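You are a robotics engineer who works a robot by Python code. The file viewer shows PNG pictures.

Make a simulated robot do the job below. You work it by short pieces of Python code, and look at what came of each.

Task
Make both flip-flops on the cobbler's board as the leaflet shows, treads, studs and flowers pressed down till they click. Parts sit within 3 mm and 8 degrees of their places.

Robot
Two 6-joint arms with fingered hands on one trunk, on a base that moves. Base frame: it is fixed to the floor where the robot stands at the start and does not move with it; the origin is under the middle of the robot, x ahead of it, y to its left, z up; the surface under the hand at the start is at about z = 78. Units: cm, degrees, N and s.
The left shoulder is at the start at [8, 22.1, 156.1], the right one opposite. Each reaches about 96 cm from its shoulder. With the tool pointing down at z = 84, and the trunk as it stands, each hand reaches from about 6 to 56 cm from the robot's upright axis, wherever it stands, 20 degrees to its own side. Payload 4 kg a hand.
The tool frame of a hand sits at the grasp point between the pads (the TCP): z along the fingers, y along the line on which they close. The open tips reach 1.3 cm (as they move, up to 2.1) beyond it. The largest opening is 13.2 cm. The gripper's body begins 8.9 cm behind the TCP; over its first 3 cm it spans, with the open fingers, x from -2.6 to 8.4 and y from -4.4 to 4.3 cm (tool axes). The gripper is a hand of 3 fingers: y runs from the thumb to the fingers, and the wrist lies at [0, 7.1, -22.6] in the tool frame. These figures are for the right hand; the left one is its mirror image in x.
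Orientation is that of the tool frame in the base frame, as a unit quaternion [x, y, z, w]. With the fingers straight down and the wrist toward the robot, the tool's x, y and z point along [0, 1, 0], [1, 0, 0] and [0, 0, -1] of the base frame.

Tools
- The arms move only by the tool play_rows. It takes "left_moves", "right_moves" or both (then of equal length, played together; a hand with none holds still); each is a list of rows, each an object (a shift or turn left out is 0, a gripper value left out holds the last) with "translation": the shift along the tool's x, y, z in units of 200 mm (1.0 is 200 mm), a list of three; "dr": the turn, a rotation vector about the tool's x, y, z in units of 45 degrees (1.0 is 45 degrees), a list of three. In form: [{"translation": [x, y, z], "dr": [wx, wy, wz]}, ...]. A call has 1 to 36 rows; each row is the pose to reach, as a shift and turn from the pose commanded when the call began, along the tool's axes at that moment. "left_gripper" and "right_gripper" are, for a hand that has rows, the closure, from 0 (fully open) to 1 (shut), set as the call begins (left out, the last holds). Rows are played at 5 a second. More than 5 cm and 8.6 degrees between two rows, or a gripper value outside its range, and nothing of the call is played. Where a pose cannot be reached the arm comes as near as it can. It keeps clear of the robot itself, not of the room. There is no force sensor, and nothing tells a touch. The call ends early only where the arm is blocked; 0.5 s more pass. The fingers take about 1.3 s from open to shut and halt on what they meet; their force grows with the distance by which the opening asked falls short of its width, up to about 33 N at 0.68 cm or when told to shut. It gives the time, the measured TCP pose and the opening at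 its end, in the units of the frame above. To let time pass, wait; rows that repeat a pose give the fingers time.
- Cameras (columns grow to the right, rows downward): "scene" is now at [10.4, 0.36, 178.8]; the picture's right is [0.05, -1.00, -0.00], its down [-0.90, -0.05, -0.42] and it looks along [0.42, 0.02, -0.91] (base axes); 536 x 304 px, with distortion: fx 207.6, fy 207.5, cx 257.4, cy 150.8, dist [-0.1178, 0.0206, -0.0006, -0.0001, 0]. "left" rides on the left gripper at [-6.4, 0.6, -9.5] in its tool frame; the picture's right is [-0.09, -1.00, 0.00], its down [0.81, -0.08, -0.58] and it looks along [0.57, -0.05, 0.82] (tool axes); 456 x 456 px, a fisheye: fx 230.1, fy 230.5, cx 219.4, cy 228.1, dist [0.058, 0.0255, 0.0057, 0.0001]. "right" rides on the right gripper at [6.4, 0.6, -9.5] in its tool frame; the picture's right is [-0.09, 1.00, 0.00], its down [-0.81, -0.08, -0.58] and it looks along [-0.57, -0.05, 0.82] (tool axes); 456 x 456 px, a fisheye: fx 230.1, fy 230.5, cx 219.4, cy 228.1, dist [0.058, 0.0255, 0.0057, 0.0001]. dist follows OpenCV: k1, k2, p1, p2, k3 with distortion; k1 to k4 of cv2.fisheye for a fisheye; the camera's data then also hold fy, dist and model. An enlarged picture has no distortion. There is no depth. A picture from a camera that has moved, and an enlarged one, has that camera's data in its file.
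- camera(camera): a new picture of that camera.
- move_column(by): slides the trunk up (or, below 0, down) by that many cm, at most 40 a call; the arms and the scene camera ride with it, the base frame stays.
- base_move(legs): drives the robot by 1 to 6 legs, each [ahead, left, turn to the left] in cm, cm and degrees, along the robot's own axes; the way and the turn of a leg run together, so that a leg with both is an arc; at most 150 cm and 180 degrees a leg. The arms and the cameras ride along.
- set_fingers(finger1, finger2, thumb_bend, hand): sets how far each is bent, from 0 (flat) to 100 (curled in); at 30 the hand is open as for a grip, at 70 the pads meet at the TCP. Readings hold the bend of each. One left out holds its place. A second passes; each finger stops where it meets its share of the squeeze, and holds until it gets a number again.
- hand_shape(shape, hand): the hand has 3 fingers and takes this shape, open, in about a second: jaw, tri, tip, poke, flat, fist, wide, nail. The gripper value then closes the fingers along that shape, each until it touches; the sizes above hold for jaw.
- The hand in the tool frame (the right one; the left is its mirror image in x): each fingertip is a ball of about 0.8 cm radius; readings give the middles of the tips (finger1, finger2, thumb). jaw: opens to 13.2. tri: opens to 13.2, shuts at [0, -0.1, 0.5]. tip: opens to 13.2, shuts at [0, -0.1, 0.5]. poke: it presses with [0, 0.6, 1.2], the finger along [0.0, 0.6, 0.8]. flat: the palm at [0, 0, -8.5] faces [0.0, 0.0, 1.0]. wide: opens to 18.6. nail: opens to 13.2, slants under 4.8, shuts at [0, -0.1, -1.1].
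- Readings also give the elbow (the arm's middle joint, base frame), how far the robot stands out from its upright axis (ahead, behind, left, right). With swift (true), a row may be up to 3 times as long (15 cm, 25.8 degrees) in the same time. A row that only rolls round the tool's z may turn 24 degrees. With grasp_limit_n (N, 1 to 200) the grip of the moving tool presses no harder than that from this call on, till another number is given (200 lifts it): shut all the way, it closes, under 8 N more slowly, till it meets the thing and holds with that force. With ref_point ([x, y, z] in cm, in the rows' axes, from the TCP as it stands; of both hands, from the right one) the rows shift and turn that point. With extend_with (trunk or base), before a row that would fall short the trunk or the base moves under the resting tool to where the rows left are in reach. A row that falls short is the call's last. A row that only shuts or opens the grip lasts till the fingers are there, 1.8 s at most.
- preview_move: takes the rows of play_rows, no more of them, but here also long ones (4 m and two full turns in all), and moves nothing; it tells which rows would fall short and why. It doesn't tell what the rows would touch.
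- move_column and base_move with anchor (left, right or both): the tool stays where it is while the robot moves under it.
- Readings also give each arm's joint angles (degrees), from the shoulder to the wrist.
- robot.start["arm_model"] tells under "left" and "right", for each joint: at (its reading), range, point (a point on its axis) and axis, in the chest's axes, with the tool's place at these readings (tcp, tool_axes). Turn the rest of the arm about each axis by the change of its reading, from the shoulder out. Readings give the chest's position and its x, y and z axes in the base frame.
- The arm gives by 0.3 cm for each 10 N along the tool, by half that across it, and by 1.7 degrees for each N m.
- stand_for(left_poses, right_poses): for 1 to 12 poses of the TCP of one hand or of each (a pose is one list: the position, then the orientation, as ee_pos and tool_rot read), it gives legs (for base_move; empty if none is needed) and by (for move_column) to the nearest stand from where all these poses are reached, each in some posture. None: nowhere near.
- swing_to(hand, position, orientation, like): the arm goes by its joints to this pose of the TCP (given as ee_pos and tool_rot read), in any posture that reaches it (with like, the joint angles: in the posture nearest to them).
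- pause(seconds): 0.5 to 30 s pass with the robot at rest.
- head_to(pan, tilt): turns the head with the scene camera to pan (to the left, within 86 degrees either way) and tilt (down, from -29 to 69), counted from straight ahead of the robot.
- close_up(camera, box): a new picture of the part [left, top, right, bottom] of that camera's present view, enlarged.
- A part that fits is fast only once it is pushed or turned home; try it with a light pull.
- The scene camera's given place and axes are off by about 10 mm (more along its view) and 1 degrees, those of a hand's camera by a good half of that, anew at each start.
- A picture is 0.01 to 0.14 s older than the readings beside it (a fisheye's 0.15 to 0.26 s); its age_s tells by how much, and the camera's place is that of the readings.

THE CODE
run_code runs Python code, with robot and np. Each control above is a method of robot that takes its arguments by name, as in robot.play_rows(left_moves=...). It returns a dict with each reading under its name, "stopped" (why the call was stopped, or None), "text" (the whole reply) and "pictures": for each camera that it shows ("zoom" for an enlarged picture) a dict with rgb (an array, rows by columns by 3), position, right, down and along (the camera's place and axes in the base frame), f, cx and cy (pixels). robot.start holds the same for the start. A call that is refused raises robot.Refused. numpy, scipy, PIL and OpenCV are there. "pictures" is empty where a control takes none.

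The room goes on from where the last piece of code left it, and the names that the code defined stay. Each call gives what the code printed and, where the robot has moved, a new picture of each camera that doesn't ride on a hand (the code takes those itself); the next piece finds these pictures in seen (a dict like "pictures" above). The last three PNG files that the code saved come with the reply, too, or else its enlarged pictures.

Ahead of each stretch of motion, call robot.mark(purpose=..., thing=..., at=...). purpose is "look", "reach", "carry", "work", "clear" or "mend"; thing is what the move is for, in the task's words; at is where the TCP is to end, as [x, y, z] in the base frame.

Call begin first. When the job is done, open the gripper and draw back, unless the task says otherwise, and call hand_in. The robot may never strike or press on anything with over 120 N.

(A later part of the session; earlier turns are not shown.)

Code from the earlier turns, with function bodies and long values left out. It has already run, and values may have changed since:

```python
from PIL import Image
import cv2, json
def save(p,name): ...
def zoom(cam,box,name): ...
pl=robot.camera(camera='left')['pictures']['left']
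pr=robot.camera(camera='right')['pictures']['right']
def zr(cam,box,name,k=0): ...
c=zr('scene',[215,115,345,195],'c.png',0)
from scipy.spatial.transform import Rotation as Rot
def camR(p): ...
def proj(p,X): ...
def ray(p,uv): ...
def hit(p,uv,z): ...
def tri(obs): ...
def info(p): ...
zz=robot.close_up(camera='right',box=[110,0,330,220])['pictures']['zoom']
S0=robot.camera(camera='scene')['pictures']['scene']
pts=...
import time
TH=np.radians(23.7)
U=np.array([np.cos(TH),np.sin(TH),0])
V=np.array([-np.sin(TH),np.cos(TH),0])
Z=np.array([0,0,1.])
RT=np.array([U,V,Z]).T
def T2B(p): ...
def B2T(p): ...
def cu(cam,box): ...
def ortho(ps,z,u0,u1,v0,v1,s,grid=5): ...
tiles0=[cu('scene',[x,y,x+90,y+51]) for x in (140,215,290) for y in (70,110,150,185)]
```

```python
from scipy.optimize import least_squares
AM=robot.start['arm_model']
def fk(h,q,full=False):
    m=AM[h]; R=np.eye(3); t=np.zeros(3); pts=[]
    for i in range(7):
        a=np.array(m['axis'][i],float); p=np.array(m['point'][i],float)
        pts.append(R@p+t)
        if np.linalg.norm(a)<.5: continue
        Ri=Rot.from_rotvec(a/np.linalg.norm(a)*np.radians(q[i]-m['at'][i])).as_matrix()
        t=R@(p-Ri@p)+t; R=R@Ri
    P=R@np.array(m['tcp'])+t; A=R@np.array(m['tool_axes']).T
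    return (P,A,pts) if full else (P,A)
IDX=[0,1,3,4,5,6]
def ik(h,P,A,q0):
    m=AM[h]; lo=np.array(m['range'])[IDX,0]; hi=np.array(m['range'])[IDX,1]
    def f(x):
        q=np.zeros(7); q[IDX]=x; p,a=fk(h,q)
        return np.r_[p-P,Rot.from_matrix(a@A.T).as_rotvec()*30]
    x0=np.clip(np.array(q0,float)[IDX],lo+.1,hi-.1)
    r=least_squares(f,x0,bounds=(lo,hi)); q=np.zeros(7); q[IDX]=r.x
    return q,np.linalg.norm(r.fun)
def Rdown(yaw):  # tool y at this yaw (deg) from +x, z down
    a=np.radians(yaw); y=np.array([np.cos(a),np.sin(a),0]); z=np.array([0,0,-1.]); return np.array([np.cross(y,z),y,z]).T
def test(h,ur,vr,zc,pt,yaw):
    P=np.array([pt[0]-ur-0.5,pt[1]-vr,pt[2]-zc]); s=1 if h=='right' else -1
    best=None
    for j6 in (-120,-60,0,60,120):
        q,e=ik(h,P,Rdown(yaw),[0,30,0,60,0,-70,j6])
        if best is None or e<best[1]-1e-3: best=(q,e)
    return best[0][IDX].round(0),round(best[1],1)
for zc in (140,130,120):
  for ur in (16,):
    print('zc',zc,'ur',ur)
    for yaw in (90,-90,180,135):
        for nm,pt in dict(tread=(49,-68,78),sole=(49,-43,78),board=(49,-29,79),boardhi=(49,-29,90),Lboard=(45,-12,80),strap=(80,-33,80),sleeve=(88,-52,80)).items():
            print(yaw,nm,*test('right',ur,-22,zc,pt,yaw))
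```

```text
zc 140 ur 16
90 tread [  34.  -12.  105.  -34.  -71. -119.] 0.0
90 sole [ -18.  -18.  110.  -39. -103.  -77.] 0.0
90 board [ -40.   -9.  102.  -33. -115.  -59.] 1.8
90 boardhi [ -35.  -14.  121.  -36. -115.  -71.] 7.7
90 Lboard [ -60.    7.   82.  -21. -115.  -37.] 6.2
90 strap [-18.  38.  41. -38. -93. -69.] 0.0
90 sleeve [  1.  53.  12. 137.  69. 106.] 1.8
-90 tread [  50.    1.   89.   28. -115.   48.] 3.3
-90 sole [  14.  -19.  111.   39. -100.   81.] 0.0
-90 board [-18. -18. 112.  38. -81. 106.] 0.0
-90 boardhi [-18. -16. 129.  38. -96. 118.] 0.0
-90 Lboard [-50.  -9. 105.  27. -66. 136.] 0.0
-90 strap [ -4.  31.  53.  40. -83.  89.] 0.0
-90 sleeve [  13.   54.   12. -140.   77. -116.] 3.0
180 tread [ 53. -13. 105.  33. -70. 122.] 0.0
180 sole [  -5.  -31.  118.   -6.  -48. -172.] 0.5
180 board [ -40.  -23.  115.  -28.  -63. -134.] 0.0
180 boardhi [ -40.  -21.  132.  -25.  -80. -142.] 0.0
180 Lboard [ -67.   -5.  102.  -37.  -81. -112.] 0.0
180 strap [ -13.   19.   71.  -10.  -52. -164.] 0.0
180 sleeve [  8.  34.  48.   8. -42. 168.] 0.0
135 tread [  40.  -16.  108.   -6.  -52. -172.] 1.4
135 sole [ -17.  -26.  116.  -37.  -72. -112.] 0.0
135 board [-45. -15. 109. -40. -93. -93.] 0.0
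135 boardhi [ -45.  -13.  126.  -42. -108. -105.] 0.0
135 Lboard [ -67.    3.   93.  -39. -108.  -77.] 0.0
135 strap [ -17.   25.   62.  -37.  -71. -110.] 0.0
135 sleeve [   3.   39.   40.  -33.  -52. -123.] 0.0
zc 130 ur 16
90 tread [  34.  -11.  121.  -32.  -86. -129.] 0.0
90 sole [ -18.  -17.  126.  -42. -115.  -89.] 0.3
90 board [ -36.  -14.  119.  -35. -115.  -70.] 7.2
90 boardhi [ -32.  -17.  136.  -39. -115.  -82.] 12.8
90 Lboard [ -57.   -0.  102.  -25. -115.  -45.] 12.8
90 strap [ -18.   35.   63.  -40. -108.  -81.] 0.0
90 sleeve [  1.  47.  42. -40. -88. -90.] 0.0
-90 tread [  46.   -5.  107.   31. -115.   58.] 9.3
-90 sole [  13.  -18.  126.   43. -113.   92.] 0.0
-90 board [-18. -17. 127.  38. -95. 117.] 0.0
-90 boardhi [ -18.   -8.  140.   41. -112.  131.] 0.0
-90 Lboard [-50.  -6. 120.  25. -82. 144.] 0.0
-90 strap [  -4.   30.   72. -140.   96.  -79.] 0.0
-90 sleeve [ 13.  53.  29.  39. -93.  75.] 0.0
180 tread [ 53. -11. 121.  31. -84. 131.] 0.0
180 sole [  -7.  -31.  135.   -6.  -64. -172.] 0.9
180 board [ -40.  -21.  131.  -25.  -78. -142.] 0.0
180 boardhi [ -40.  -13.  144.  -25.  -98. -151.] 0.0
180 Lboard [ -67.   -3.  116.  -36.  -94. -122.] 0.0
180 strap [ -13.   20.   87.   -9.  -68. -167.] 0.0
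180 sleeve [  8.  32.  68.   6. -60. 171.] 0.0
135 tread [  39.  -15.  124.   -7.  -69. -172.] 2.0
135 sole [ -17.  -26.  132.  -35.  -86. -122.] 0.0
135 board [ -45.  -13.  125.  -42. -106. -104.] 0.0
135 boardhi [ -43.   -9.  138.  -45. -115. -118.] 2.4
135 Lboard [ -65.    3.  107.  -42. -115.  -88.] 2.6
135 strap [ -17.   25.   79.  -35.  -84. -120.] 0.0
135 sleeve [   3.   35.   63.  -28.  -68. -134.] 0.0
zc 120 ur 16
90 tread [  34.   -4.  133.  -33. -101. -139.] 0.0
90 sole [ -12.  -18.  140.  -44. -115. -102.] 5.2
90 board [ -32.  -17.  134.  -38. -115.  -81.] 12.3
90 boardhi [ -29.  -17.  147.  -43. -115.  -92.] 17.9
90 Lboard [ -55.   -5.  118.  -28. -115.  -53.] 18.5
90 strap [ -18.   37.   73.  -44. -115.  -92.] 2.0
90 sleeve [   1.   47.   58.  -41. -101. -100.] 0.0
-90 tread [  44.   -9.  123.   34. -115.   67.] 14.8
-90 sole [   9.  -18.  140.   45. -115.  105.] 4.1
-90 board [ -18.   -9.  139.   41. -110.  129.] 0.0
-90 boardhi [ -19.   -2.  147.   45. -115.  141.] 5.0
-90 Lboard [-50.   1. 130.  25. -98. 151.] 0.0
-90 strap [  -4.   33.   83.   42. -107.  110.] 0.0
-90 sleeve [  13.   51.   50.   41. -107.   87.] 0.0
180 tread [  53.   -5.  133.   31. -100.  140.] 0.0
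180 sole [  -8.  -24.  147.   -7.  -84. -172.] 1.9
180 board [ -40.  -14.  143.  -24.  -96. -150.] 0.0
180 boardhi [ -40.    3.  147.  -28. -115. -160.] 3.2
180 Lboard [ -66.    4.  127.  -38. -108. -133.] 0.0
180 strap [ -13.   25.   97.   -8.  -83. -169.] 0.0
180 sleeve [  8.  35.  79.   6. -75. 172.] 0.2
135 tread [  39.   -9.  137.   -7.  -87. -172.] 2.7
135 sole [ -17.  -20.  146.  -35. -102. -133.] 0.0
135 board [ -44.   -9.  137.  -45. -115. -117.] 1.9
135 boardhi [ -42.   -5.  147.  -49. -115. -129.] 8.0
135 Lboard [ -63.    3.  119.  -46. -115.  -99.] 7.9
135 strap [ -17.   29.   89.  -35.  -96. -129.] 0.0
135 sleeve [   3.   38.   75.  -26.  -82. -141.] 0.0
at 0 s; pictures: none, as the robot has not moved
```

```python
def marg(h,ur,vr,zc,pt,yaw):
    P=np.array([pt[0]-ur-0.5,pt[1]-vr,pt[2]-zc]); A=Rdown(yaw)
    s=1 if h=='right' else -1
    for j6 in ((-100,100) if (yaw%360)<180 else (100,-100)):
        q,e=ik(h,P,A,[0,10,0,80,np.sign(j6)*30,-80,j6])
        if e<0.05: return int(min(q[5]+115,q[3]-2,147-q[3],172-abs(q[6])))
    return -int(np.ceil(e))
pts=dict(tread=(50,-68.5,78),treadhi=(50,-68.5,84),sole=(50,-43,78),board=(50,-28.5,78),boardhi=(50,-28.5,88),Lheel=(46,-12,79),Lheelhi=(46,-12,88),Ltoe=(60,-17,88),strap=(80,-33,79),straphi=(80,-33,88),sleeve=(88,-52,79),sleevehi=(88,-52,88))
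print(list(pts))
for ur in (14,19,24):
  for zc in (152,146,140):
    for yaw in (-90,90,-135):
        print(ur,zc,yaw,[marg('right',ur,-21.7,zc,p,yaw) for p in pts.values()])
```

```text
['tread', 'treadhi', 'sole', 'board', 'boardhi', 'Lheel', 'Lheelhi', 'Ltoe', 'strap', 'straphi', 'sleeve', 'sleevehi']
14 152 -90 [14, 3, 30, 48, 35, 53, 43, 43, -5, 25, -11, -7]
14 152 90 [58, 50, 28, 16, 1, 11, -3, 5, -6, -2, -10, -5]
14 152 -135 [34, 25, 58, 27, 19, 8, 4, 7, -2, 44, -8, -3]
14 146 -90 [3, -3, 22, 40, 28, 46, 38, 35, -1, 31, -8, -4]
14 146 90 [50, 42, 20, 7, -3, -1, -7, -2, -3, 22, -7, -3]
14 146 -135 [25, 17, 45, 21, 15, 5, 2, 5, 41, 37, -5, 19]
14 140 -90 [-3, -7, 14, 33, 19, 40, 32, 27, 36, 22, -5, -2]
14 140 90 [42, 34, 12, -1, -27, -5, -18, -6, 18, 12, -4, -1]
14 140 -135 [17, 10, 33, 17, 12, 3, 1, 3, 40, 32, -2, 43]
19 152 -90 [10, 0, 29, 51, 38, 46, 37, 44, -2, 35, -8, -3]
19 152 90 [62, 51, 27, 13, -1, 7, -4, 1, -3, 24, -7, -2]
19 152 -135 [29, 21, 53, 19, 12, 20, 14, 1, 38, 40, -5, 30]
19 146 -90 [0, -4, 22, 44, 28, 39, 32, 36, 40, 26, -5, -1]
19 146 90 [51, 40, 19, 4, -20, -2, -9, -4, 24, 14, -3, 33]
19 146 -135 [21, 13, 40, 14, 10, 16, 11, 0, 44, 34, -1, 48]
19 140 -90 [-4, -8, 14, 34, 18, 34, 27, 28, 30, 18, -2, 18]
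19 140 90 [40, 30, 12, -2, -24, -7, -17, -8, 19, 6, -1, 24]
19 140 -135 [13, 5, 29, 11, 7, 12, 9, -6, 37, 30, 42, 39]
24 152 -90 [7, -2, 29, 54, 33, 37, 28, 46, 39, 31, -5, 25]
24 152 90 [57, 47, 26, 10, -14, 5, -10, -2, 17, 18, -3, 37]
24 152 -135 [25, 16, 50, 4, 1, 33, 25, -3, 49, 37, -1, 51]
24 146 -90 [-2, -14, 21, 41, 23, 31, 24, 38, 35, 23, -1, 19]
24 146 90 [47, 35, 18, 1, -18, -7, -14, -6, 23, 9, 23, 27]
24 146 -135 [16, 8, 37, 2, 0, 27, 21, -3, 41, 32, 43, 42]
24 140 -90 [-14, -18, 14, 30, 13, 26, 20, 29, 27, 16, 24, 10]
24 140 90 [35, 25, 11, -15, -22, -12, -17, -10, 13, 1, 31, 19]
24 140 -135 [8, 1, 25, 1, -3, 23, 18, -4, 35, 28, 46, 34]
at 0 s; pictures: none, as the robot has not moved
```

```python
t0=time.time()
ST={}
def station(name,cam,boxes=None):
    raw=robot.camera(camera=cam)
    p=raw['pictures'][cam]
    if boxes is None:
        if cam=='scene': boxes=[[x,y,x+120,y+68] for x in range(110,330,100) for y in range(40,230,50)]
        else: boxes=[[x,y,x+130,y+130] for x in np.linspace(0,326,4) for y in np.linspace(0,326,4)]
    ST[name]=dict(cam=cam,raw=p,tiles=[cu(cam,b) for b in boxes],read={k:v for k,v in raw.items() if k not in('pictures','text')})
    return ST[name]
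s=station('L0','left'); print(s['read']); print(time.time()-t0)
s=station('R0','right'); print(time.time()-t0)
ST['S0']=dict(cam='scene',raw=S0,tiles=tiles0)
print(robot.start['left_ee_pos'],robot.start['left_tool_rot'])
for t in ST['L0']['tiles'][:6]: print(info(t))
Image.fromarray(ortho([ST['L0']['raw']]+ST['L0']['tiles'],77.5,30,95,-45,30,14)).save('a.png')
Image.fromarray(ortho([ST['R0']['raw']]+ST['R0']['tiles'],77.5,30,95,-80,-15,14)).save('b.png')
```

```text
{'stopped': None, 'taken': ''}
13.189580202102661
26.887619018554688
[72.86, 22.08, 102.9] [0.685, 0.685, 0.175, 0.175]
{'position': [68.93, 15.77, 111.51], 'right': [-0.8742, -0.0927, -0.4767], 'down': [-0.3418, 0.815, 0.4679], 'along': [0.3451, 0.5719, -0.7442], 'f': 265.5, 'cx': 569.1, 'cy': 569.1, 'age_s': 0.154, 'rgb': (456, 456, 3)}
{'position': [68.93, 15.77, 111.51], 'right': [-0.8742, -0.0927, -0.4767], 'down': [-0.3418, 0.815, 0.4679], 'along': [0.3451, 0.5719, -0.7442], 'f': 478.2, 'cx': 649.9, 'cy': 390.1, 'age_s': 0.154, 'rgb': (456, 456, 3)}
{'position': [68.93, 15.77, 111.51], 'right': [-0.8742, -0.0927, -0.4767], 'down': [-0.3418, 0.815, 0.4679], 'along': [0.3451, 0.5719, -0.7442], 'f': 478.2, 'cx': 649.9, 'cy': 66.3, 'age_s': 0.154, 'rgb': (456, 456, 3)}
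{'position': [68.93, 15.77, 111.51], 'right': [-0.8742, -0.0927, -0.4767], 'down': [-0.3418, 0.815, 0.4679], 'along': [0.3451, 0.5719, -0.7442], 'f': 265.5, 'cx': 569.1, 'cy': -113.6, 'age_s': 0.154, 'rgb': (456, 456, 3)}
{'position': [68.93, 15.77, 111.51], 'right': [-0.8742, -0.0927, -0.4767], 'down': [-0.3418, 0.815, 0.4679], 'along': [0.3451, 0.5719, -0.7442], 'f': 466.5, 'cx': 363.2, 'cy': 665.2, 'age_s': 0.154, 'rgb': (456, 456, 3)}
{'position': [68.93, 15.77, 111.51], 'right': [-0.8742, -0.0927, -0.4767], 'down': [-0.3418, 0.815, 0.4679], 'along': [0.3451, 0.5719, -0.7442], 'f': 705.3, 'cx': 391.6, 'cy': 421.3, 'age_s': 0.154, 'rgb': (456, 456, 3)}
at 0 s; pictures: a.png, b.png
```

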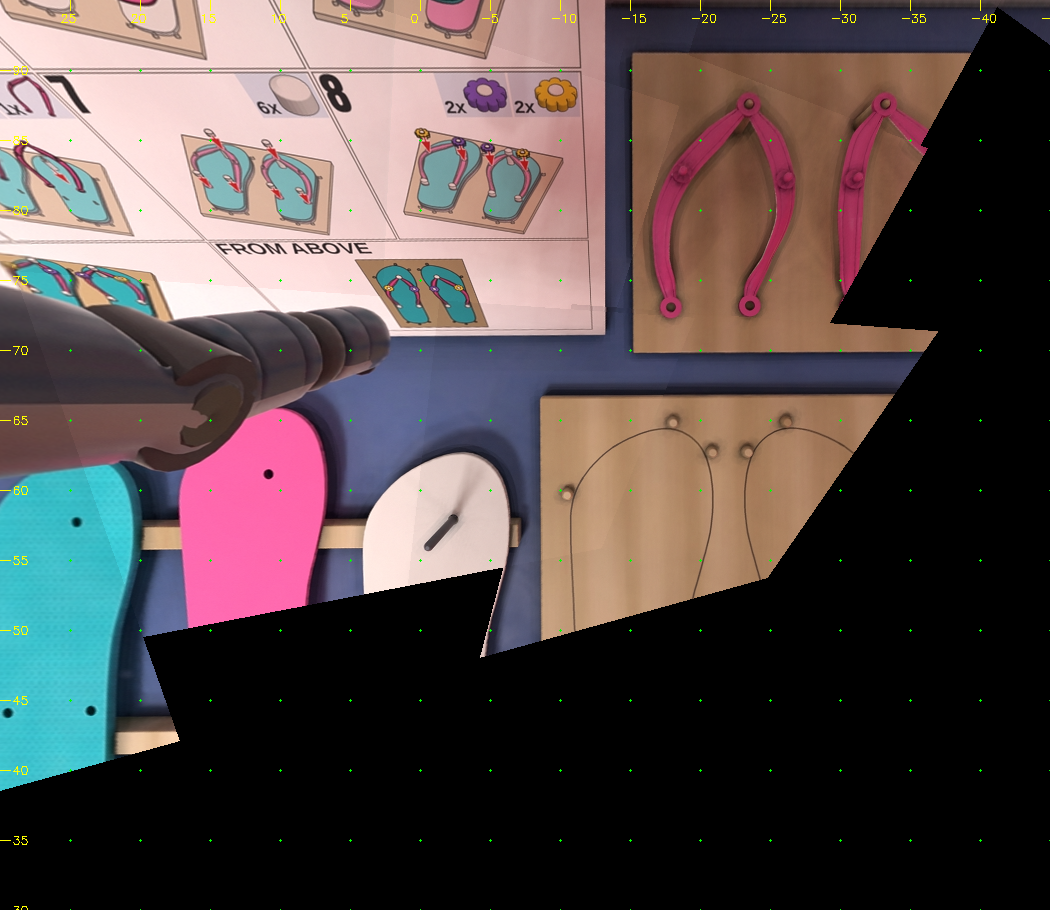

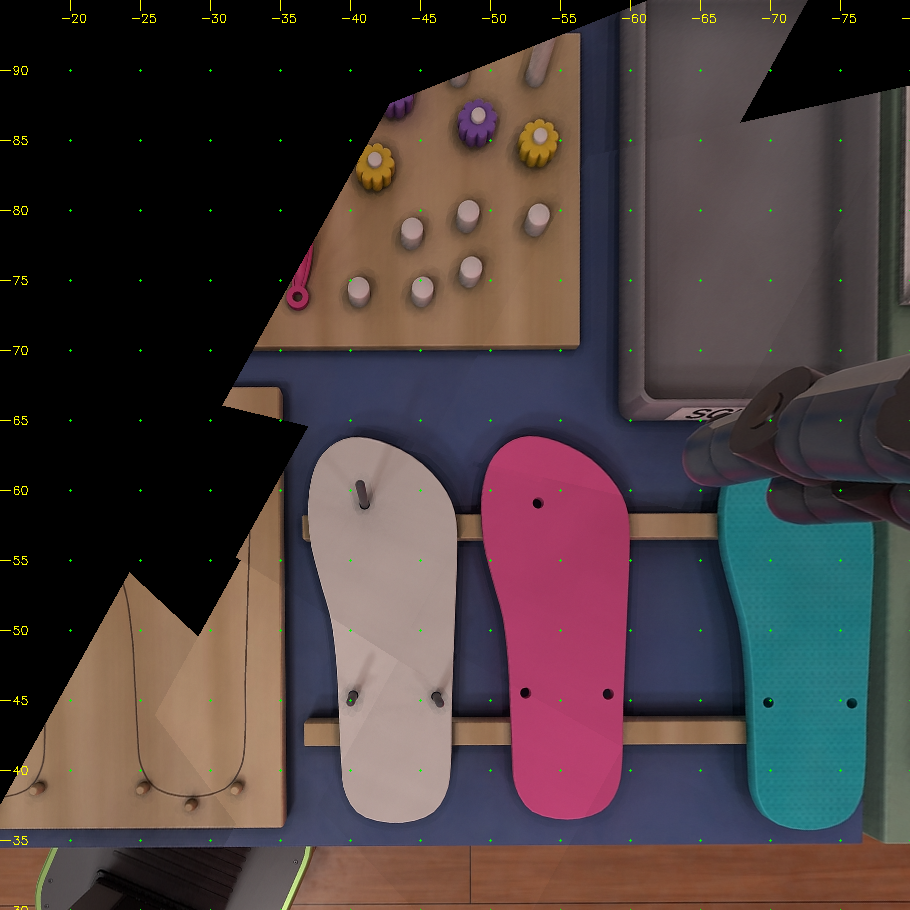

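```python
a=zr('left',[195,15,325,115],'a.png',-1)
b=zr('left',[380,145,456,221],'b.png',-1)
c2=zr('right',[205,235,305,335],'c.png',0)
print(tri([(S0,[0,0]),(pr,[0,0])])[0]*0)
```

```text
[0. 0. 0.]
at 0 s; pictures: a.png, b.png, c.png
```

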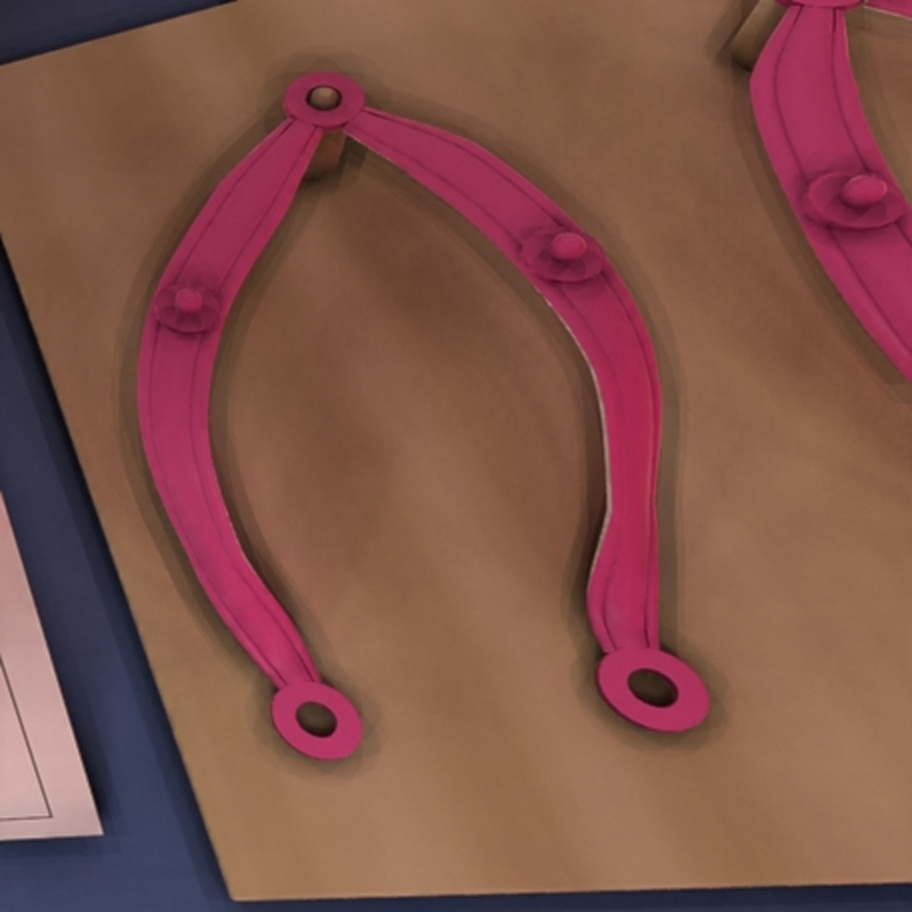

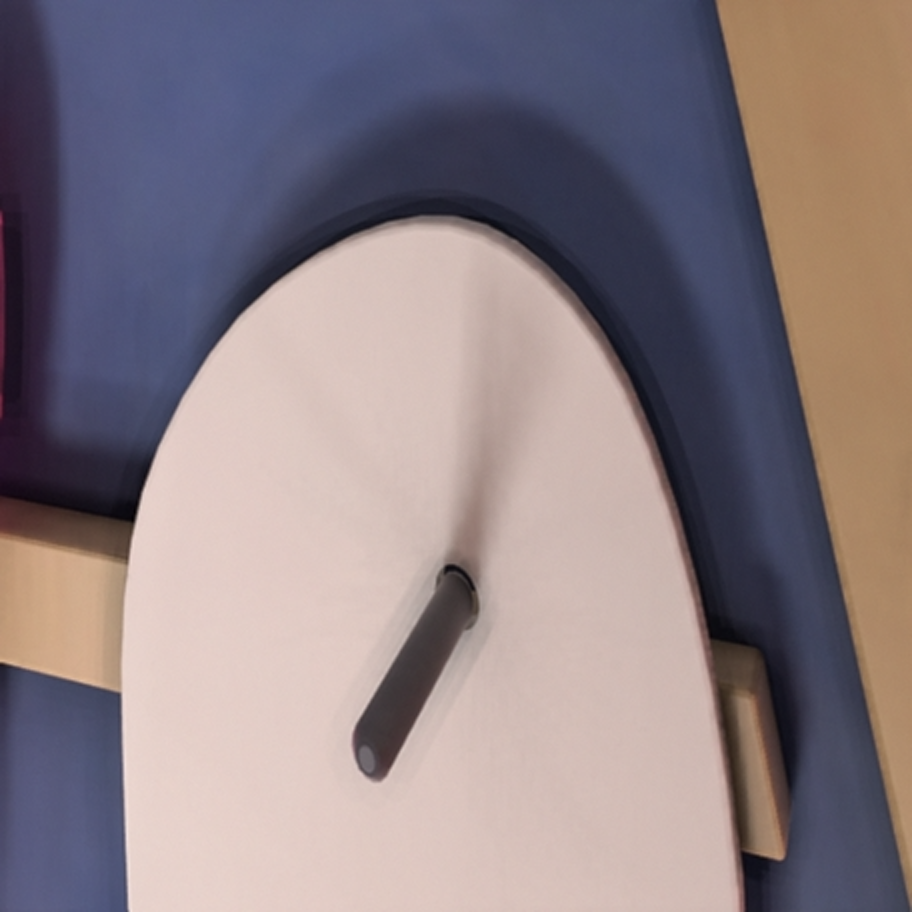

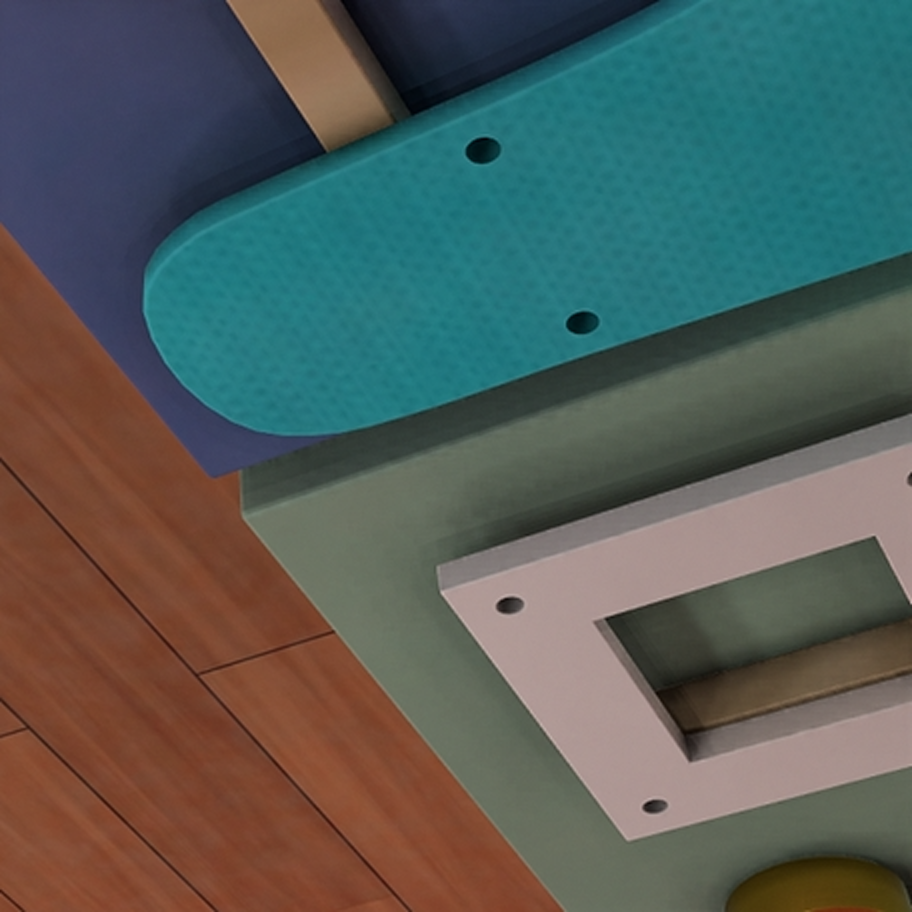

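```python
from scipy.spatial.transform import Slerp
LAST=dict(robot.start)
def upd(r):
    global LAST
    for k,v in r.items():
        if k not in('pictures',): LAST[k]=v
    return r
def pose(h): return np.array(LAST[h+'_ee_pos'],float),Rot.from_quat(LAST[h+'_tool_rot']).as_matrix()
def RD(yawT): return RT@Rdown(yawT)      # yaw in table axes
def dense(P0,R0,wps,blend):
    # wps: (P,R,speed cm/row); returns samples and their time cost in rows
    Ps=[P0]+[np.array(w[0],float) for w in wps]; Rs=Rot.from_matrix([R0]+[w[1] for w in wps]); n=len(wps)
    sl=Slerp(np.arange(n+1),Rs); ts=np.linspace(0,n,n*200+1)
    L=[max(np.linalg.norm(Ps[i+1]-Ps[i]),1e-6) for i in range(n)]
    lin=lambda t:Ps[min(int(t),n-1)]+(Ps[min(int(t),n-1)+1]-Ps[min(int(t),n-1)])*(t-min(int(t),n-1))
    X=np.array([lin(t) for t in ts])
    for i in range(1,n):
        a=min(blend/L[i-1],.5); b=min(blend/L[i],.5); m=(ts>=i-a)&(ts<=i+b)
        if m.sum()>2:
            s=np.where(ts[m]<i,(ts[m]-(i-a))/a*.5,.5+(ts[m]-i)/b*.5)[:,None]
            X[m]=(1-s)**2*lin(i-a)+2*s*(1-s)*Ps[i]+s*s*lin(i+b)
    RR=sl(ts); sp=np.array([wps[min(int(t),n-1)][2] for t in ts[:-1]])
    c=np.maximum(np.linalg.norm(np.diff(X,axis=0),axis=1)/sp,np.degrees((RR[:-1].inv()*RR[1:]).magnitude())/7.0)+1e-9
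    return X,RR,np.r_[0,np.cumsum(c)]
def mkrows(plans,blend=3.,base=None):
    D={h:dense(*(base[h] if base and h in base else pose(h)),w,blend) for h,w in plans.items()}
    T=max(d[2][-1] for d in D.values()); ramp=min(2.0,T); N=int(np.ceil(T+ramp))
    tt=np.linspace(0,N,N*50+1); v=np.clip(np.minimum(tt,N-tt)/max(ramp,1e-3),0,1); s=np.cumsum(v); s=(s/s[-1])[50::50]
    out={}
    for h,(X,RR,c) in D.items():
        idx=np.interp(s*c[-1],c,np.arange(len(c))); idx[-1]=len(c)-1; R0=RR[0]; rows=[]
        for f in idx:
            i=min(int(f),len(c)-2); a=f-i; P=X[i]*(1-a)+X[i+1]*a; R=RR[int(round(f))]
            rows.append({'translation':(R0.inv().apply(P-X[0])/20).round(6).tolist(),'dr':((R0.inv()*R).as_rotvec(degrees=True)/45).round(6).tolist()})
        out[h+'_moves']=rows
    return out
def show(hs=('left','right')):
    for h in hs:
        P,R=pose(h); Rt=RT.T@R
        print(h,'T',B2T(P).round(2),'yaw %.2f'%np.degrees(np.arctan2(Rt[1,1],Rt[0,1])),'z',Rt[:,2].round(4),'open',LAST[h+'_opening'],'q',LAST[h+'_joint angles'],'tips',LAST[h+'_fingertips'])
    print('t',LAST['time'],'stopped',LAST['stopped'])
def go(plans,blend=3.,preview=False,base=None,**kw):
    rows=mkrows(plans,blend,base)
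    if preview:
        r=robot.preview_move(**rows); print(len(list(rows.values())[0]),'rows;',r['text']); return r
    r=upd(robot.play_rows(**rows,**kw)); print(len(list(rows.values())[0]),'rows'); show(list(plans)); return r
plan={'left':[([29.5,21.4,95],Rdown(90),4.)],'right':[([29.5,-21.3,95],Rdown(-90),4.)]}
r=go(plan,preview=True)
for h,y,v,j in (('right',-90,-21.3,90),('left',90,21.4,-90)):
    print(ik(h,np.array([29,v,95-156.1]),Rdown(y),[0,0,0,90,j/3,-90,j]))
print(marg('right',21,-21.7,156,(50,-72.5,78),-90),marg('right',21,-21.7,156,(50,-72.5,84),-90),marg('right',21,-24,156,(50,-72.5,84),-90),marg('right',19,-24,156,(50,-72.5,84),-90))
```

```text
16 rows; left hand would fall short: row 6, 7, 8 (row 6: joint 5 at its end (1 is at the shoulder); short by 2.1 cm and 5.0 degrees; another posture of the arm reaches the last pose; with extend_with the robot looks for a place from which the rows are in reach)
right hand would fall short: row 1, 2, 3, 4, 5, 6, 7, 8, 9, 10, 11, 12, 13, 14, 15, 16 (row 1: joint 5 at its end (1 is at the shoulder); short by 0.5 cm and 1.0 degrees; another posture of the arm reaches the last pose; with extend_with the robot looks for a place from which the rows are in reach)
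left fingertips at the last pose, as now bent (base frame): [[30.5, 28.8, 94.7], [28.1, 28.8, 94.7], [29.3, 13.9, 94.8]]
right fingertips at the last pose, as now bent (base frame): [[30.4, -28.7, 94.7], [28.0, -28.7, 94.6], [29.2, -13.8, 94.8]]
(array([  16.34952968,  -24.2485807 ,    0.        ,  115.7399399 ,
         38.99546193, -101.74947678,   78.42587263]), np.float64(2.684305738790999e-13))
(array([-107.        ,  -66.        ,    0.        ,  118.20715838,
        -64.92203523,  -30.52975107, -111.95508711]), np.float64(15.391757900502519))
19 6 5 7
at 0 s; pictures: scene
```

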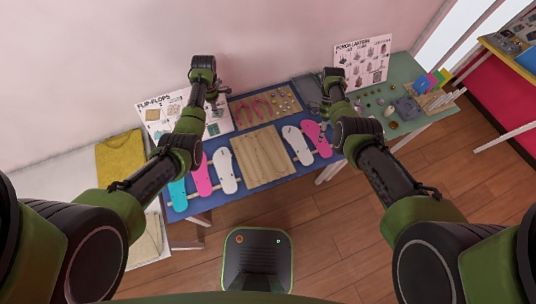

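```python
def chest():
    return np.array(LAST['chest position'],float),np.array(LAST['chest axes'],float).T
def ikw(h,P,R,q0=None):
    c,A=chest()
    return ik(h,A.T@(np.array(P,float)-c),A.T@R,LAST[h+'_joint angles'] if q0 is None else q0)
def fkw(h,q):
    c,A=chest(); p,a=fk(h,q); u,_,vt=np.linalg.svd(A@a); return c+A@p,u@vt
plan={}
for h,P,y in (('left',[29.5,21.4,95],90),('right',[29.5,-21.3,95],-90)):
    q1,e=ikw(h,P,Rdown(y)); q0=np.array(LAST[h+'_joint angles']); print(h,q0,q1.round(1),e)
    w=[]
    for s in (0.2,0.4,0.6,0.8):
        q=q0+(q1-q0)*s; q[5]+=8*np.sin(np.pi*s); p,a=fkw(h,q); print(p.round(1),a[:,2].round(2)); w.append((p,a,4.))
    plan[h]=w+[(np.array(P),Rdown(y),4.)]
r=go(plan,blend=6,preview=True)
```

```text
left [   0.    36.7    0.    56.7    0.  -104.5    0. ] [  16.4  -24.1    0.   115.8   39.  -101.8   78.4] 2.5110737340742083e-11
[67.6 24.9 98.9] [ 0.53  0.09 -0.84]
[60.5 26.7 95.5] [ 0.49  0.16 -0.85]
[51.2 26.8 93.4] [ 0.38  0.18 -0.91]
[40.5 25.  93. ] [ 0.2   0.12 -0.97]
right [   2.5   46.6    0.    29.6   -1.8 -116.1   -2.7] [  16.3  -24.1    0.   115.8   39.1 -101.7   78.4] 2.9173247574846504e-13
[ 61.  -26.4  93. ] [ 0.16 -0.06 -0.98]
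[ 56.2 -27.4  89.8] [ 0.23 -0.12 -0.96]
[ 48.7 -27.1  89.1] [ 0.21 -0.15 -0.97]
[ 39.3 -25.   90.7] [ 0.12 -0.1  -0.99]
17 rows; every row is in reach
left fingertips at the last pose, as now bent (base frame): [[30.5, 28.8, 94.7], [28.1, 28.8, 94.7], [29.3, 13.9, 94.8]]
right fingertips at the last pose, as now bent (base frame): [[30.4, -28.7, 94.7], [28.0, -28.7, 94.6], [29.2, -13.8, 94.8]]
at 0 s; pictures: scene
```

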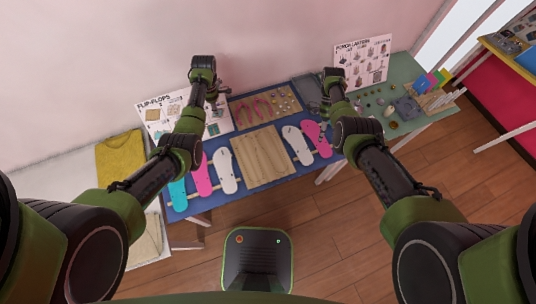

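```python
plan['left'][-1]=(np.array([29.5,22.5,95]),Rdown(90),4.)
plan['right'][-1]=(np.array([29.5,-20.0,95]),Rdown(-90),4.)
robot.mark(purpose='reach',thing='the two white outsoles',at=T2B([50.5,-43,95]).round(1).tolist())
r=go(plan,blend=6,left_gripper=0.2,right_gripper=0.2)
print(r['text'])
s=station('L1','left'); s=station('R1','right')
save(ST['L1']['raw'],'a.png'); save(ST['R1']['raw'],'b.png')
```

```text
17 rows
left T [35.84  8.78 95.21] yaw 66.07 z [-0.0047  0.0043 -1.    ] open 10.63 q [19.4, -24.0, 0.0, 116.3, 38.6, -104.4, 76.4] tips [[-1.17, 6.06, 0.5], [1.22, 6.06, 0.55], [-0.04, -6.17, 0.44]]
right T [ 18.7  -30.06  95.14] yaw -113.47 z [ 0.0026  0.001  -1.    ] open 10.46 q [13.4, -25.4, 0.0, 117.1, 39.5, -99.9, 80.5] tips [[1.26, 6.03, 0.52], [-1.2, 5.99, 0.44], [-0.02, -6.24, 0.42]]
t 4.0 stopped None
time: 4.0
left_ee_pos: [29.29, 22.45, 95.21]
left_tool_rot: [0.002, 1.0, 0.001, -0.003]
left_opening: 10.63
left_shape: jaw
left_bend: [38.0, 38.0, 38.0]
left_fingertips: [[-1.17, 6.06, 0.5], [1.22, 6.06, 0.55], [-0.04, -6.17, 0.44]]
left_joint angles: [19.4, -24.0, 0.0, 116.3, 38.6, -104.4, 76.4]
left_elbow: [-3.02, 18.55, 120.72]
right_ee_pos: [29.21, -20.01, 95.14]
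right_tool_rot: [1.0, 0.002, 0.001, -0.001]
right_opening: 10.46
right_shape: jaw
right_bend: [38.0, 38.0, 38.0]
right_fingertips: [[1.26, 6.03, 0.52], [-1.2, 5.99, 0.44], [-0.02, -6.24, 0.42]]
right_joint angles: [13.4, -25.4, 0.0, 117.1, 39.5, -99.9, 80.5]
right_elbow: [-4.23, -19.2, 120.31]
left joints allow a turn about the tool's z of: [20.0, -10.0]
right joints allow a turn about the tool's z of: [80.0, -20.0]
trunk travel left (down, up): [-81.3, 2.7]
robot x, y, heading: [-0.15, -0.14, -0.4]
stands out: [38.2, 29.0, 35.6, 33.0]
chest position: [0.09, -0.07, 156.03]
chest axes: [[1.0, 0.0, -0.0008], [0.0, 1.0, 0.0], [0.0008, 0.0, 1.0]]
head pan, tilt: [3.1, 64.7]
at 4 s; pictures: scene, a.png, b.png
```

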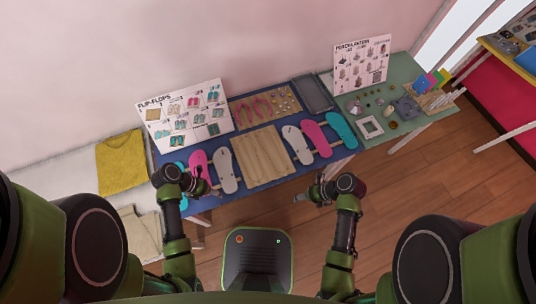

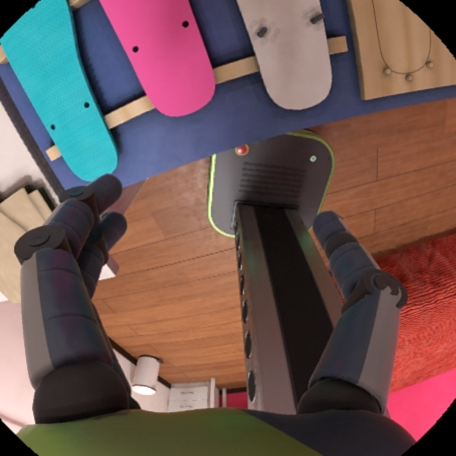

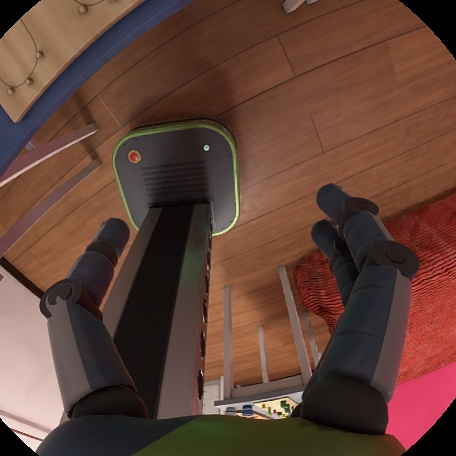

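```python
ST['S1']=dict(cam='scene',raw=robot.camera(camera='scene')['pictures']['scene'],tiles=[cu('scene',[x,y,x+90,y+51]) for x in (150,215,280) for y in (75,110,145,175)])
d=T2B([21,-23,0])[:2]; th=TH
Vm=np.array([[np.sin(th)/th,-(1-np.cos(th))/th],[(1-np.cos(th))/th,np.sin(th)/th]])
leg=np.linalg.solve(Vm,d); print(d,leg)
robot.mark(purpose='reach',thing='the two white outsoles',at=T2B([50.5,-43,95]).round(1).tolist())
r=upd(robot.base_move(legs=[[float(leg[0]),float(leg[1]),23.7]]))
print(r['text']); show(); print(B2T(LAST['chest position']))
```

```text
[ 28.47371332 -12.61933634] [ 25.45661154 -18.32786641]
time: 6.7
left_ee_pos: [47.06, 19.33, 95.31]
left_tool_rot: [-0.198, 0.98, -0.001, 0.0]
left_opening: 10.63
left_shape: jaw
left_bend: [38.0, 38.0, 38.0]
left_fingertips: [[-1.17, 6.06, 0.5], [1.22, 6.06, 0.55], [-0.04, -6.17, 0.44]]
left_joint angles: [19.6, -24.0, 0.0, 116.2, 38.7, -104.3, 76.1]
left_elbow: [18.86, 2.51, 120.62]
right_ee_pos: [63.63, -19.81, 95.17]
right_tool_rot: [0.979, 0.202, 0.001, 0.0]
right_opening: 10.46
right_shape: jaw
right_bend: [38.0, 38.0, 38.0]
right_fingertips: [[1.26, 6.03, 0.52], [-1.2, 5.99, 0.44], [-0.02, -6.24, 0.42]]
right_joint angles: [13.3, -25.3, 0.0, 117.0, 39.5, -99.8, 80.5]
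right_elbow: [32.29, -32.2, 120.5]
trunk travel left (down, up): [-81.3, 2.7]
robot x, y, heading: [28.93, -12.78, 23.2]
stands out: [38.3, 29.0, 35.7, 33.0]
chest position: [29.04, -12.93, 156.15]
chest axes: [[0.92, 0.3919, -0.0014], [-0.3919, 0.92, 0.0005], [0.0015, 0.0001, 1.0]]
head pan, tilt: [3.1, 64.7]
left T [50.86 -1.22 95.31] yaw 89.14 z [-4.e-04 -2.e-03 -1.e+00] open 10.63 q [19.6, -24.0, 0.0, 116.2, 38.7, -104.3, 76.1] tips [[-1.17, 6.06, 0.5], [1.22, 6.06, 0.55], [-0.04, -6.17, 0.44]]
right T [ 50.3  -43.72  95.17] yaw -90.38 z [ 2.e-03 -4.e-04 -1.e+00] open 10.46 q [13.3, -25.3, 0.0, 117.0, 39.5, -99.8, 80.5] tips [[1.26, 6.03, 0.52], [-1.2, 5.99, 0.44], [-0.02, -6.24, 0.42]]
t 6.7 stopped None
[ 21.39365696 -23.51208077 156.15      ]
at 7 s; pictures: scene, 119_zoom.png, 120_zoom.png, 121_zoom.png
```

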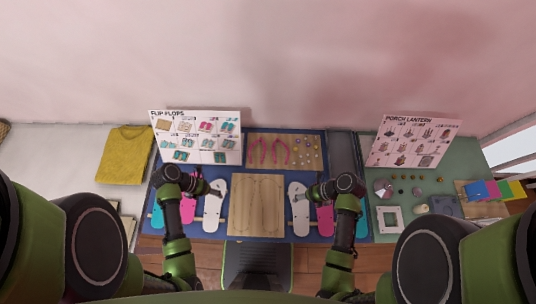

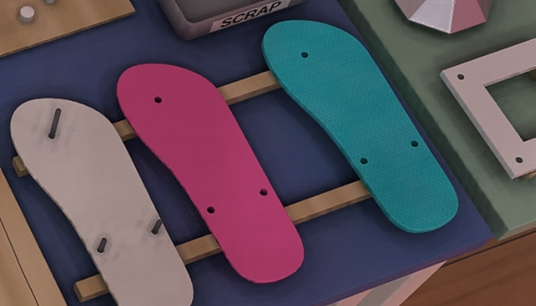

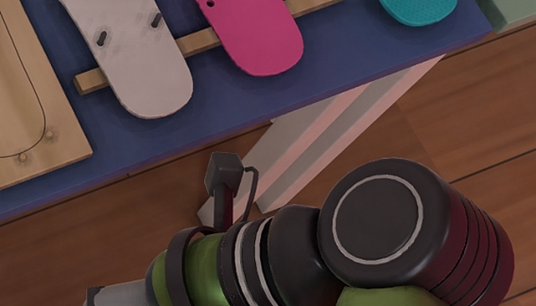

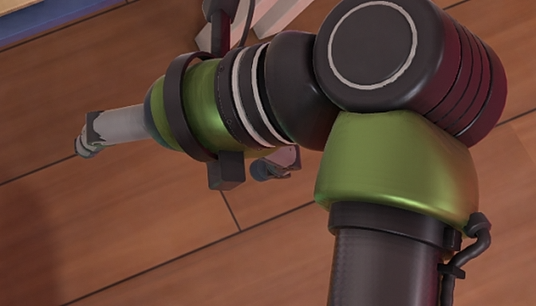

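```python
ST['S2']=dict(cam='scene',raw=robot.camera(camera='scene')['pictures']['scene'],tiles=[cu('scene',[x,y,x+90,y+51]) for x in (135,212,290) for y in (125,160,195)])
s=station('L2','left'); s=station('R2','right')
a=zr('scene',[145,105,245,170],'a.png')
Image.fromarray(np.hstack([ST['L2']['raw']['rgb'],ST['R2']['raw']['rgb']]).astype(np.uint8)).save('b.png')
Image.fromarray(ortho([ST['S2']['raw']]+ST['S2']['tiles'],77.5,30,95,-80,35,12)).save('c.png')
```

```text
at 7 s; pictures: a.png, b.png, c.png
```

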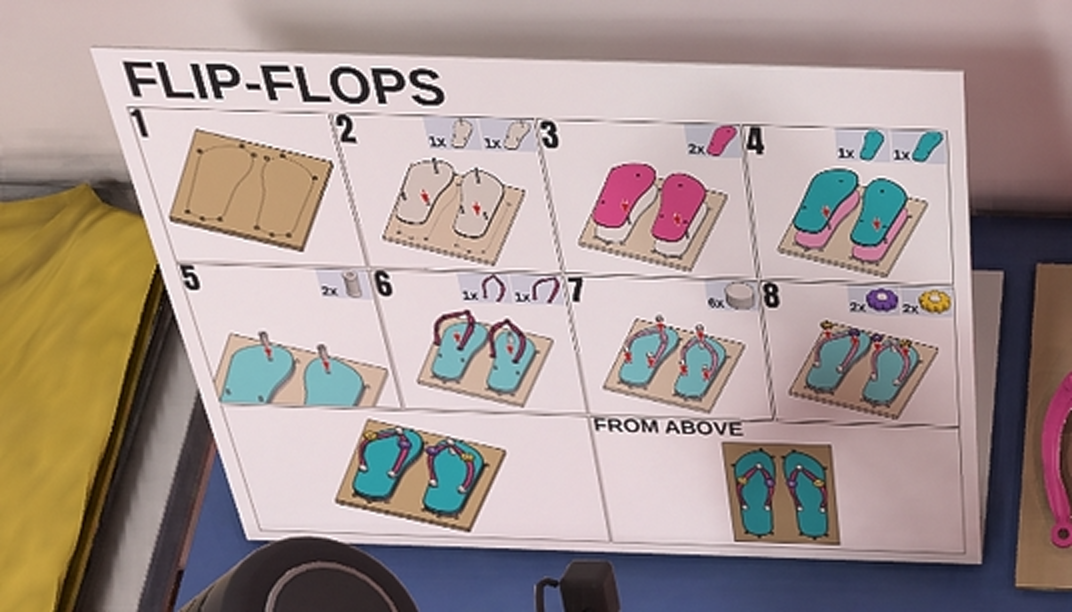

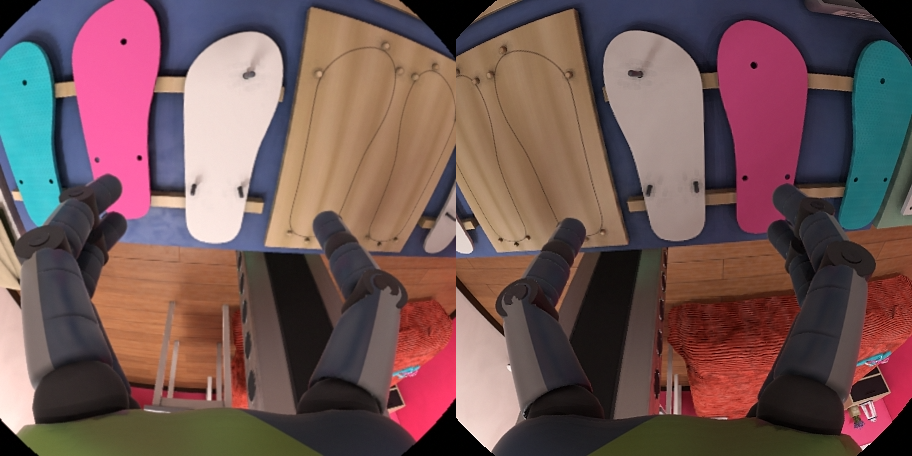

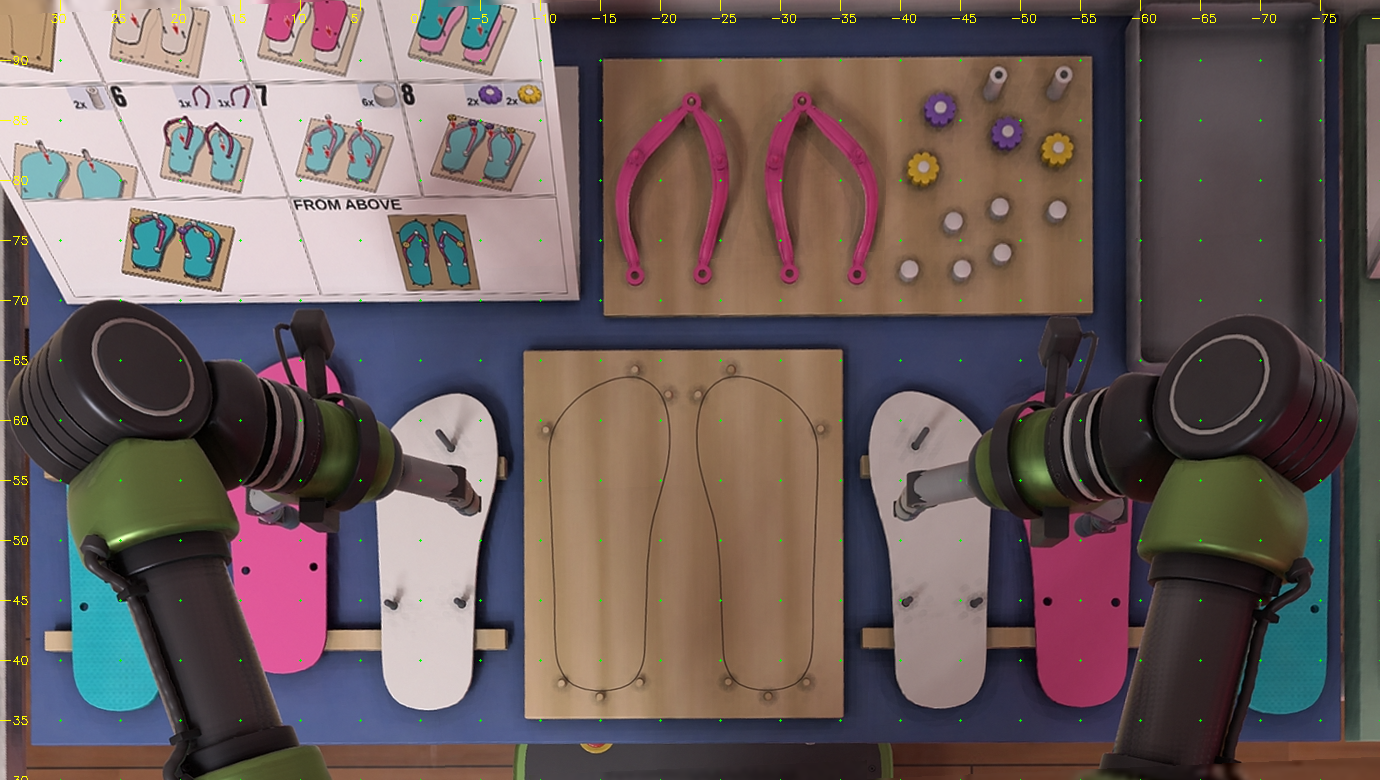

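```python
from scipy.ndimage import gaussian_filter, map_coordinates
from scipy.signal import fftconvolve
CAL={c:np.zeros(6) for c in('left','right','scene')}   # dt (cam frame), drot (cam frame)
DST={}   # per station corrections
def corr(p,cam,name=None,cal=None,ds=None):
    x=(CAL[cam] if cal is None else cal); q=dict(p); R=camR(p)
    pos=p['position']+R@x[:3]; R=R@Rot.from_rotvec(x[3:6]).as_matrix()
    d=DST.get(name) if ds is None else ds
    if d is not None:
        pos=pos+d[:3]; R=Rot.from_rotvec(d[3:6]).as_matrix()@R
    u,_,vt=np.linalg.svd(R); R=u@vt
    q['position']=pos; q['right'],q['down'],q['along']=R.T; return q
def tiles(name):
    s=ST[name]; return [corr(t,s['cam'],name) for t in s['tiles']]
def rawc(name):
    s=ST[name]; return corr(s['raw'],s['cam'],name)
def best_tile(name,Xt,half):
    C=T2B(np.array(Xt)+np.array([[a,b,0] for a in(-half,half) for b in(-half,half)])); best=None
    for i,t in enumerate(tiles(name)):
        if ((C-t['position'])@t['along']).min()<=0: continue
        uv=proj(t,C); H,W=t['rgb'].shape[:2]
        m=min(uv.min(),W-1-uv[:,0].max(),H-1-uv[:,1].max())
        sc=t['f']*(1 if m>0 else 1e-3/(1-m))
        if best is None or sc>best[0]: best=(sc,i,t,m)
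    return best
def patch(t,Xt,half,s):
    n=int(half*s); g=np.arange(n,-n-1,-1)/s
    UU,VV=np.meshgrid(Xt[0]+g,Xt[1]+g,indexing='ij')
    uv=proj(t,T2B(np.stack([UU,VV,np.full_like(UU,Xt[2])],-1))).astype(np.float32)
    return cv2.remap(np.asarray(t['rgb']).astype(np.uint8),uv[...,0],uv[...,1],cv2.INTER_CUBIC,borderMode=cv2.BORDER_REPLICATE),n
def fitcirc(im,r,search,sign,tol=.15):
    # r, search in px; sign +1: brighter outside, -1: brighter inside, 0: any colour edge
    f=np.log(im.astype(float)+12); n=im.shape[0]//2; sg=max(1.,r*.05)
    gy=np.stack([gaussian_filter(f[...,c],sg,order=(1,0)) for c in range(3)],-1); gx=np.stack([gaussian_filter(f[...,c],sg,order=(0,1)) for c in range(3)],-1)
    an=np.linspace(0,2*np.pi,48,endpoint=False); ca,sa=np.cos(an),np.sin(an)
    def resp(x,y,ca,sa,order=0):
        v=np.stack([map_coordinates(gx[...,c],[y,x],order=order,mode='nearest')*ca+map_coordinates(gy[...,c],[y,x],order=order,mode='nearest')*sa for c in range(3)],-1)
        return np.linalg.norm(v,axis=-1) if sign==0 else np.maximum(sign*v.mean(-1),0)
    st=max(1,int(r/10)); g=np.arange(-search,search+1,st); best=(-1,)
    for rr in r*np.linspace(1-tol,1+tol,5):
        x=n+g[None,:,None]+rr*ca+0*g[:,None,None]; y=n+g[:,None,None]+rr*sa+0*g[None,:,None]
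        sc=np.sqrt(resp(x,y,ca,sa)).mean(-1); i,j=np.unravel_index(sc.argmax(),sc.shape)
        if sc[i,j]>best[0]: best=(sc[i,j],n+g[j],n+g[i],rr)
    _,cx,cy,rr=best
    for w in(.22,.12):
        rs=rr+np.linspace(-w,w,25)*r
        v=resp(cx+rs[None]*ca[:,None],cy+rs[None]*sa[:,None],ca[:,None],sa[:,None],1)
        k=v.argmax(1); e=rs[k]; wt=np.sqrt(v.max(1)/v.max())*((k>0)&(k<24))+1e-3; px=cx+e*ca; py=cy+e*sa
        res=least_squares(lambda p:(np.hypot(px-p[0],py-p[1])-p[2])*wt,[cx,cy,rr],loss='cauchy',f_scale=r*.03); cx,cy,rr=res.x
    return cx,cy,rr,np.median(abs(np.hypot(px-cx,py-cy)-rr))
def meas(name,Xt,r,sign,search=.9,tol=.15):
    half=search+r*1.4+.1; b=best_tile(name,Xt,r*1.3)
    if b is None or b[3]<0: return None
    s=18/r; im,n=patch(b[2],Xt,half,s)
    cx,cy,rr,q=fitcirc(im,r*s,int(search*s),sign,tol)
    X=np.array([Xt[0]+(n-cy)/s,Xt[1]+(n-cx)/s,Xt[2]])
    uv=proj(b[2],T2B(X)); t0=ST[name]['tiles'][b[1]]
    dcam=np.array([(uv[0]-t0['cx'])/t0['f'],(uv[1]-t0['cy'])/t0['f'],1]); dcam/=np.linalg.norm(dcam)
    k=150/im.shape[0]; vis=cv2.resize(im,(150,150),interpolation=cv2.INTER_AREA)
    cv2.circle(vis,(int(((cx+.5)*k-.5)*16),int(((cy+.5)*k-.5)*16)),int(rr*k*16),(0,255,0),1,cv2.LINE_AA,4)
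    return dict(X=X,r=rr/s,q=q/s,d=dcam,vis=vis)
def montage(items,name,cols=10):
    H=items[0][1].shape[0]; rows=-(-len(items)//cols); M=np.zeros((rows*H,cols*H,3),np.uint8)
    for i,(l,v) in enumerate(items):
        v=v.copy(); cv2.putText(v,l,(2,12),0,.45,(255,255,0),1); M[i//cols*H:(i//cols+1)*H,i%cols*H:(i%cols+1)*H]=v
    Image.fromarray(M).save(name)
F={ 'pLt':([61.2,11.3,77.6],.32,1),'pLa':([47.7,14.6,77.6],.32,1),'pLb':([48.1,8.9,77.6],.32,1),
 'tLt':([57.9,24.8,77.8],.32,1),'tLa':([44.7,28.2,77.8],.32,1),'tLb':([44.8,22.4,77.8],.32,1),
 'pRt':([58.6,-53.2,77.6],.32,1),'pRa':([45.3,-52.3,77.6],.32,1),'pRb':([45.2,-58.0,77.6],.32,1),
 'tRt':([57.9,-69.7,77.8],.32,1),'tRa':([44.7,-69.0,77.8],.32,1),'tRb':([44.6,-74.8,77.8],.32,1),
 'eLa':([72.6,-17.8,76.8],.75,0),'eLb':([72.8,-23.4,76.8],.75,0),'eRa':([72.8,-30.7,76.8],.75,0),'eRb':([72.8,-36.4,76.8],.75,0),
 's1':([73.1,-40.7,77.5],.72,0),'s2':([73.2,-45.1,77.5],.72,0),'s3':([74.5,-48.5,77.5],.72,0),'s4':([77.2,-44.4,77.5],.72,0),'s5':([78.4,-48.3,77.5],.72,0),'s6':([78.1,-53.1,77.5],.72,0),
 'g1':([59.6,-10.4,77.6],.3,-1),'g2':([64.6,-17.8,77.6],.3,-1),'g3':([62.5,-20.6,77.6],.3,-1),'g4':([62.5,-23.1,77.6],.3,-1),'g5':([64.6,-25.9,77.6],.3,-1),'g6':([59.6,-33.3,77.6],.3,-1),
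 'g7':([38.5,-11.7,77.6],.3,-1),'g8':([37.4,-14.9,77.6],.3,-1),'g9':([38.5,-18.2,77.6],.3,-1),'g10':([38.5,-25.6,77.6],.3,-1),'g11':([37.4,-28.9,77.6],.3,-1),'g12':([38.5,-32.1,77.6],.3,-1)}
OB={}; items=[]
for nm in('S1','S2','L0','L1','L2','R0','R1','R2'):
    for k,(X,r,sg) in F.items():
        if k[0]=='g': continue
        m=meas(nm,X,r,sg,search=1.3)
        if m: OB[nm,k]=m; items.append((nm+' '+k+' %.2f'%m['r'],m['vis']))
print(len(items)); montage(items[:50],'a.png'); montage(items[50:],'b.png')
```

```text
85
at 7 s; pictures: a.png, b.png
```

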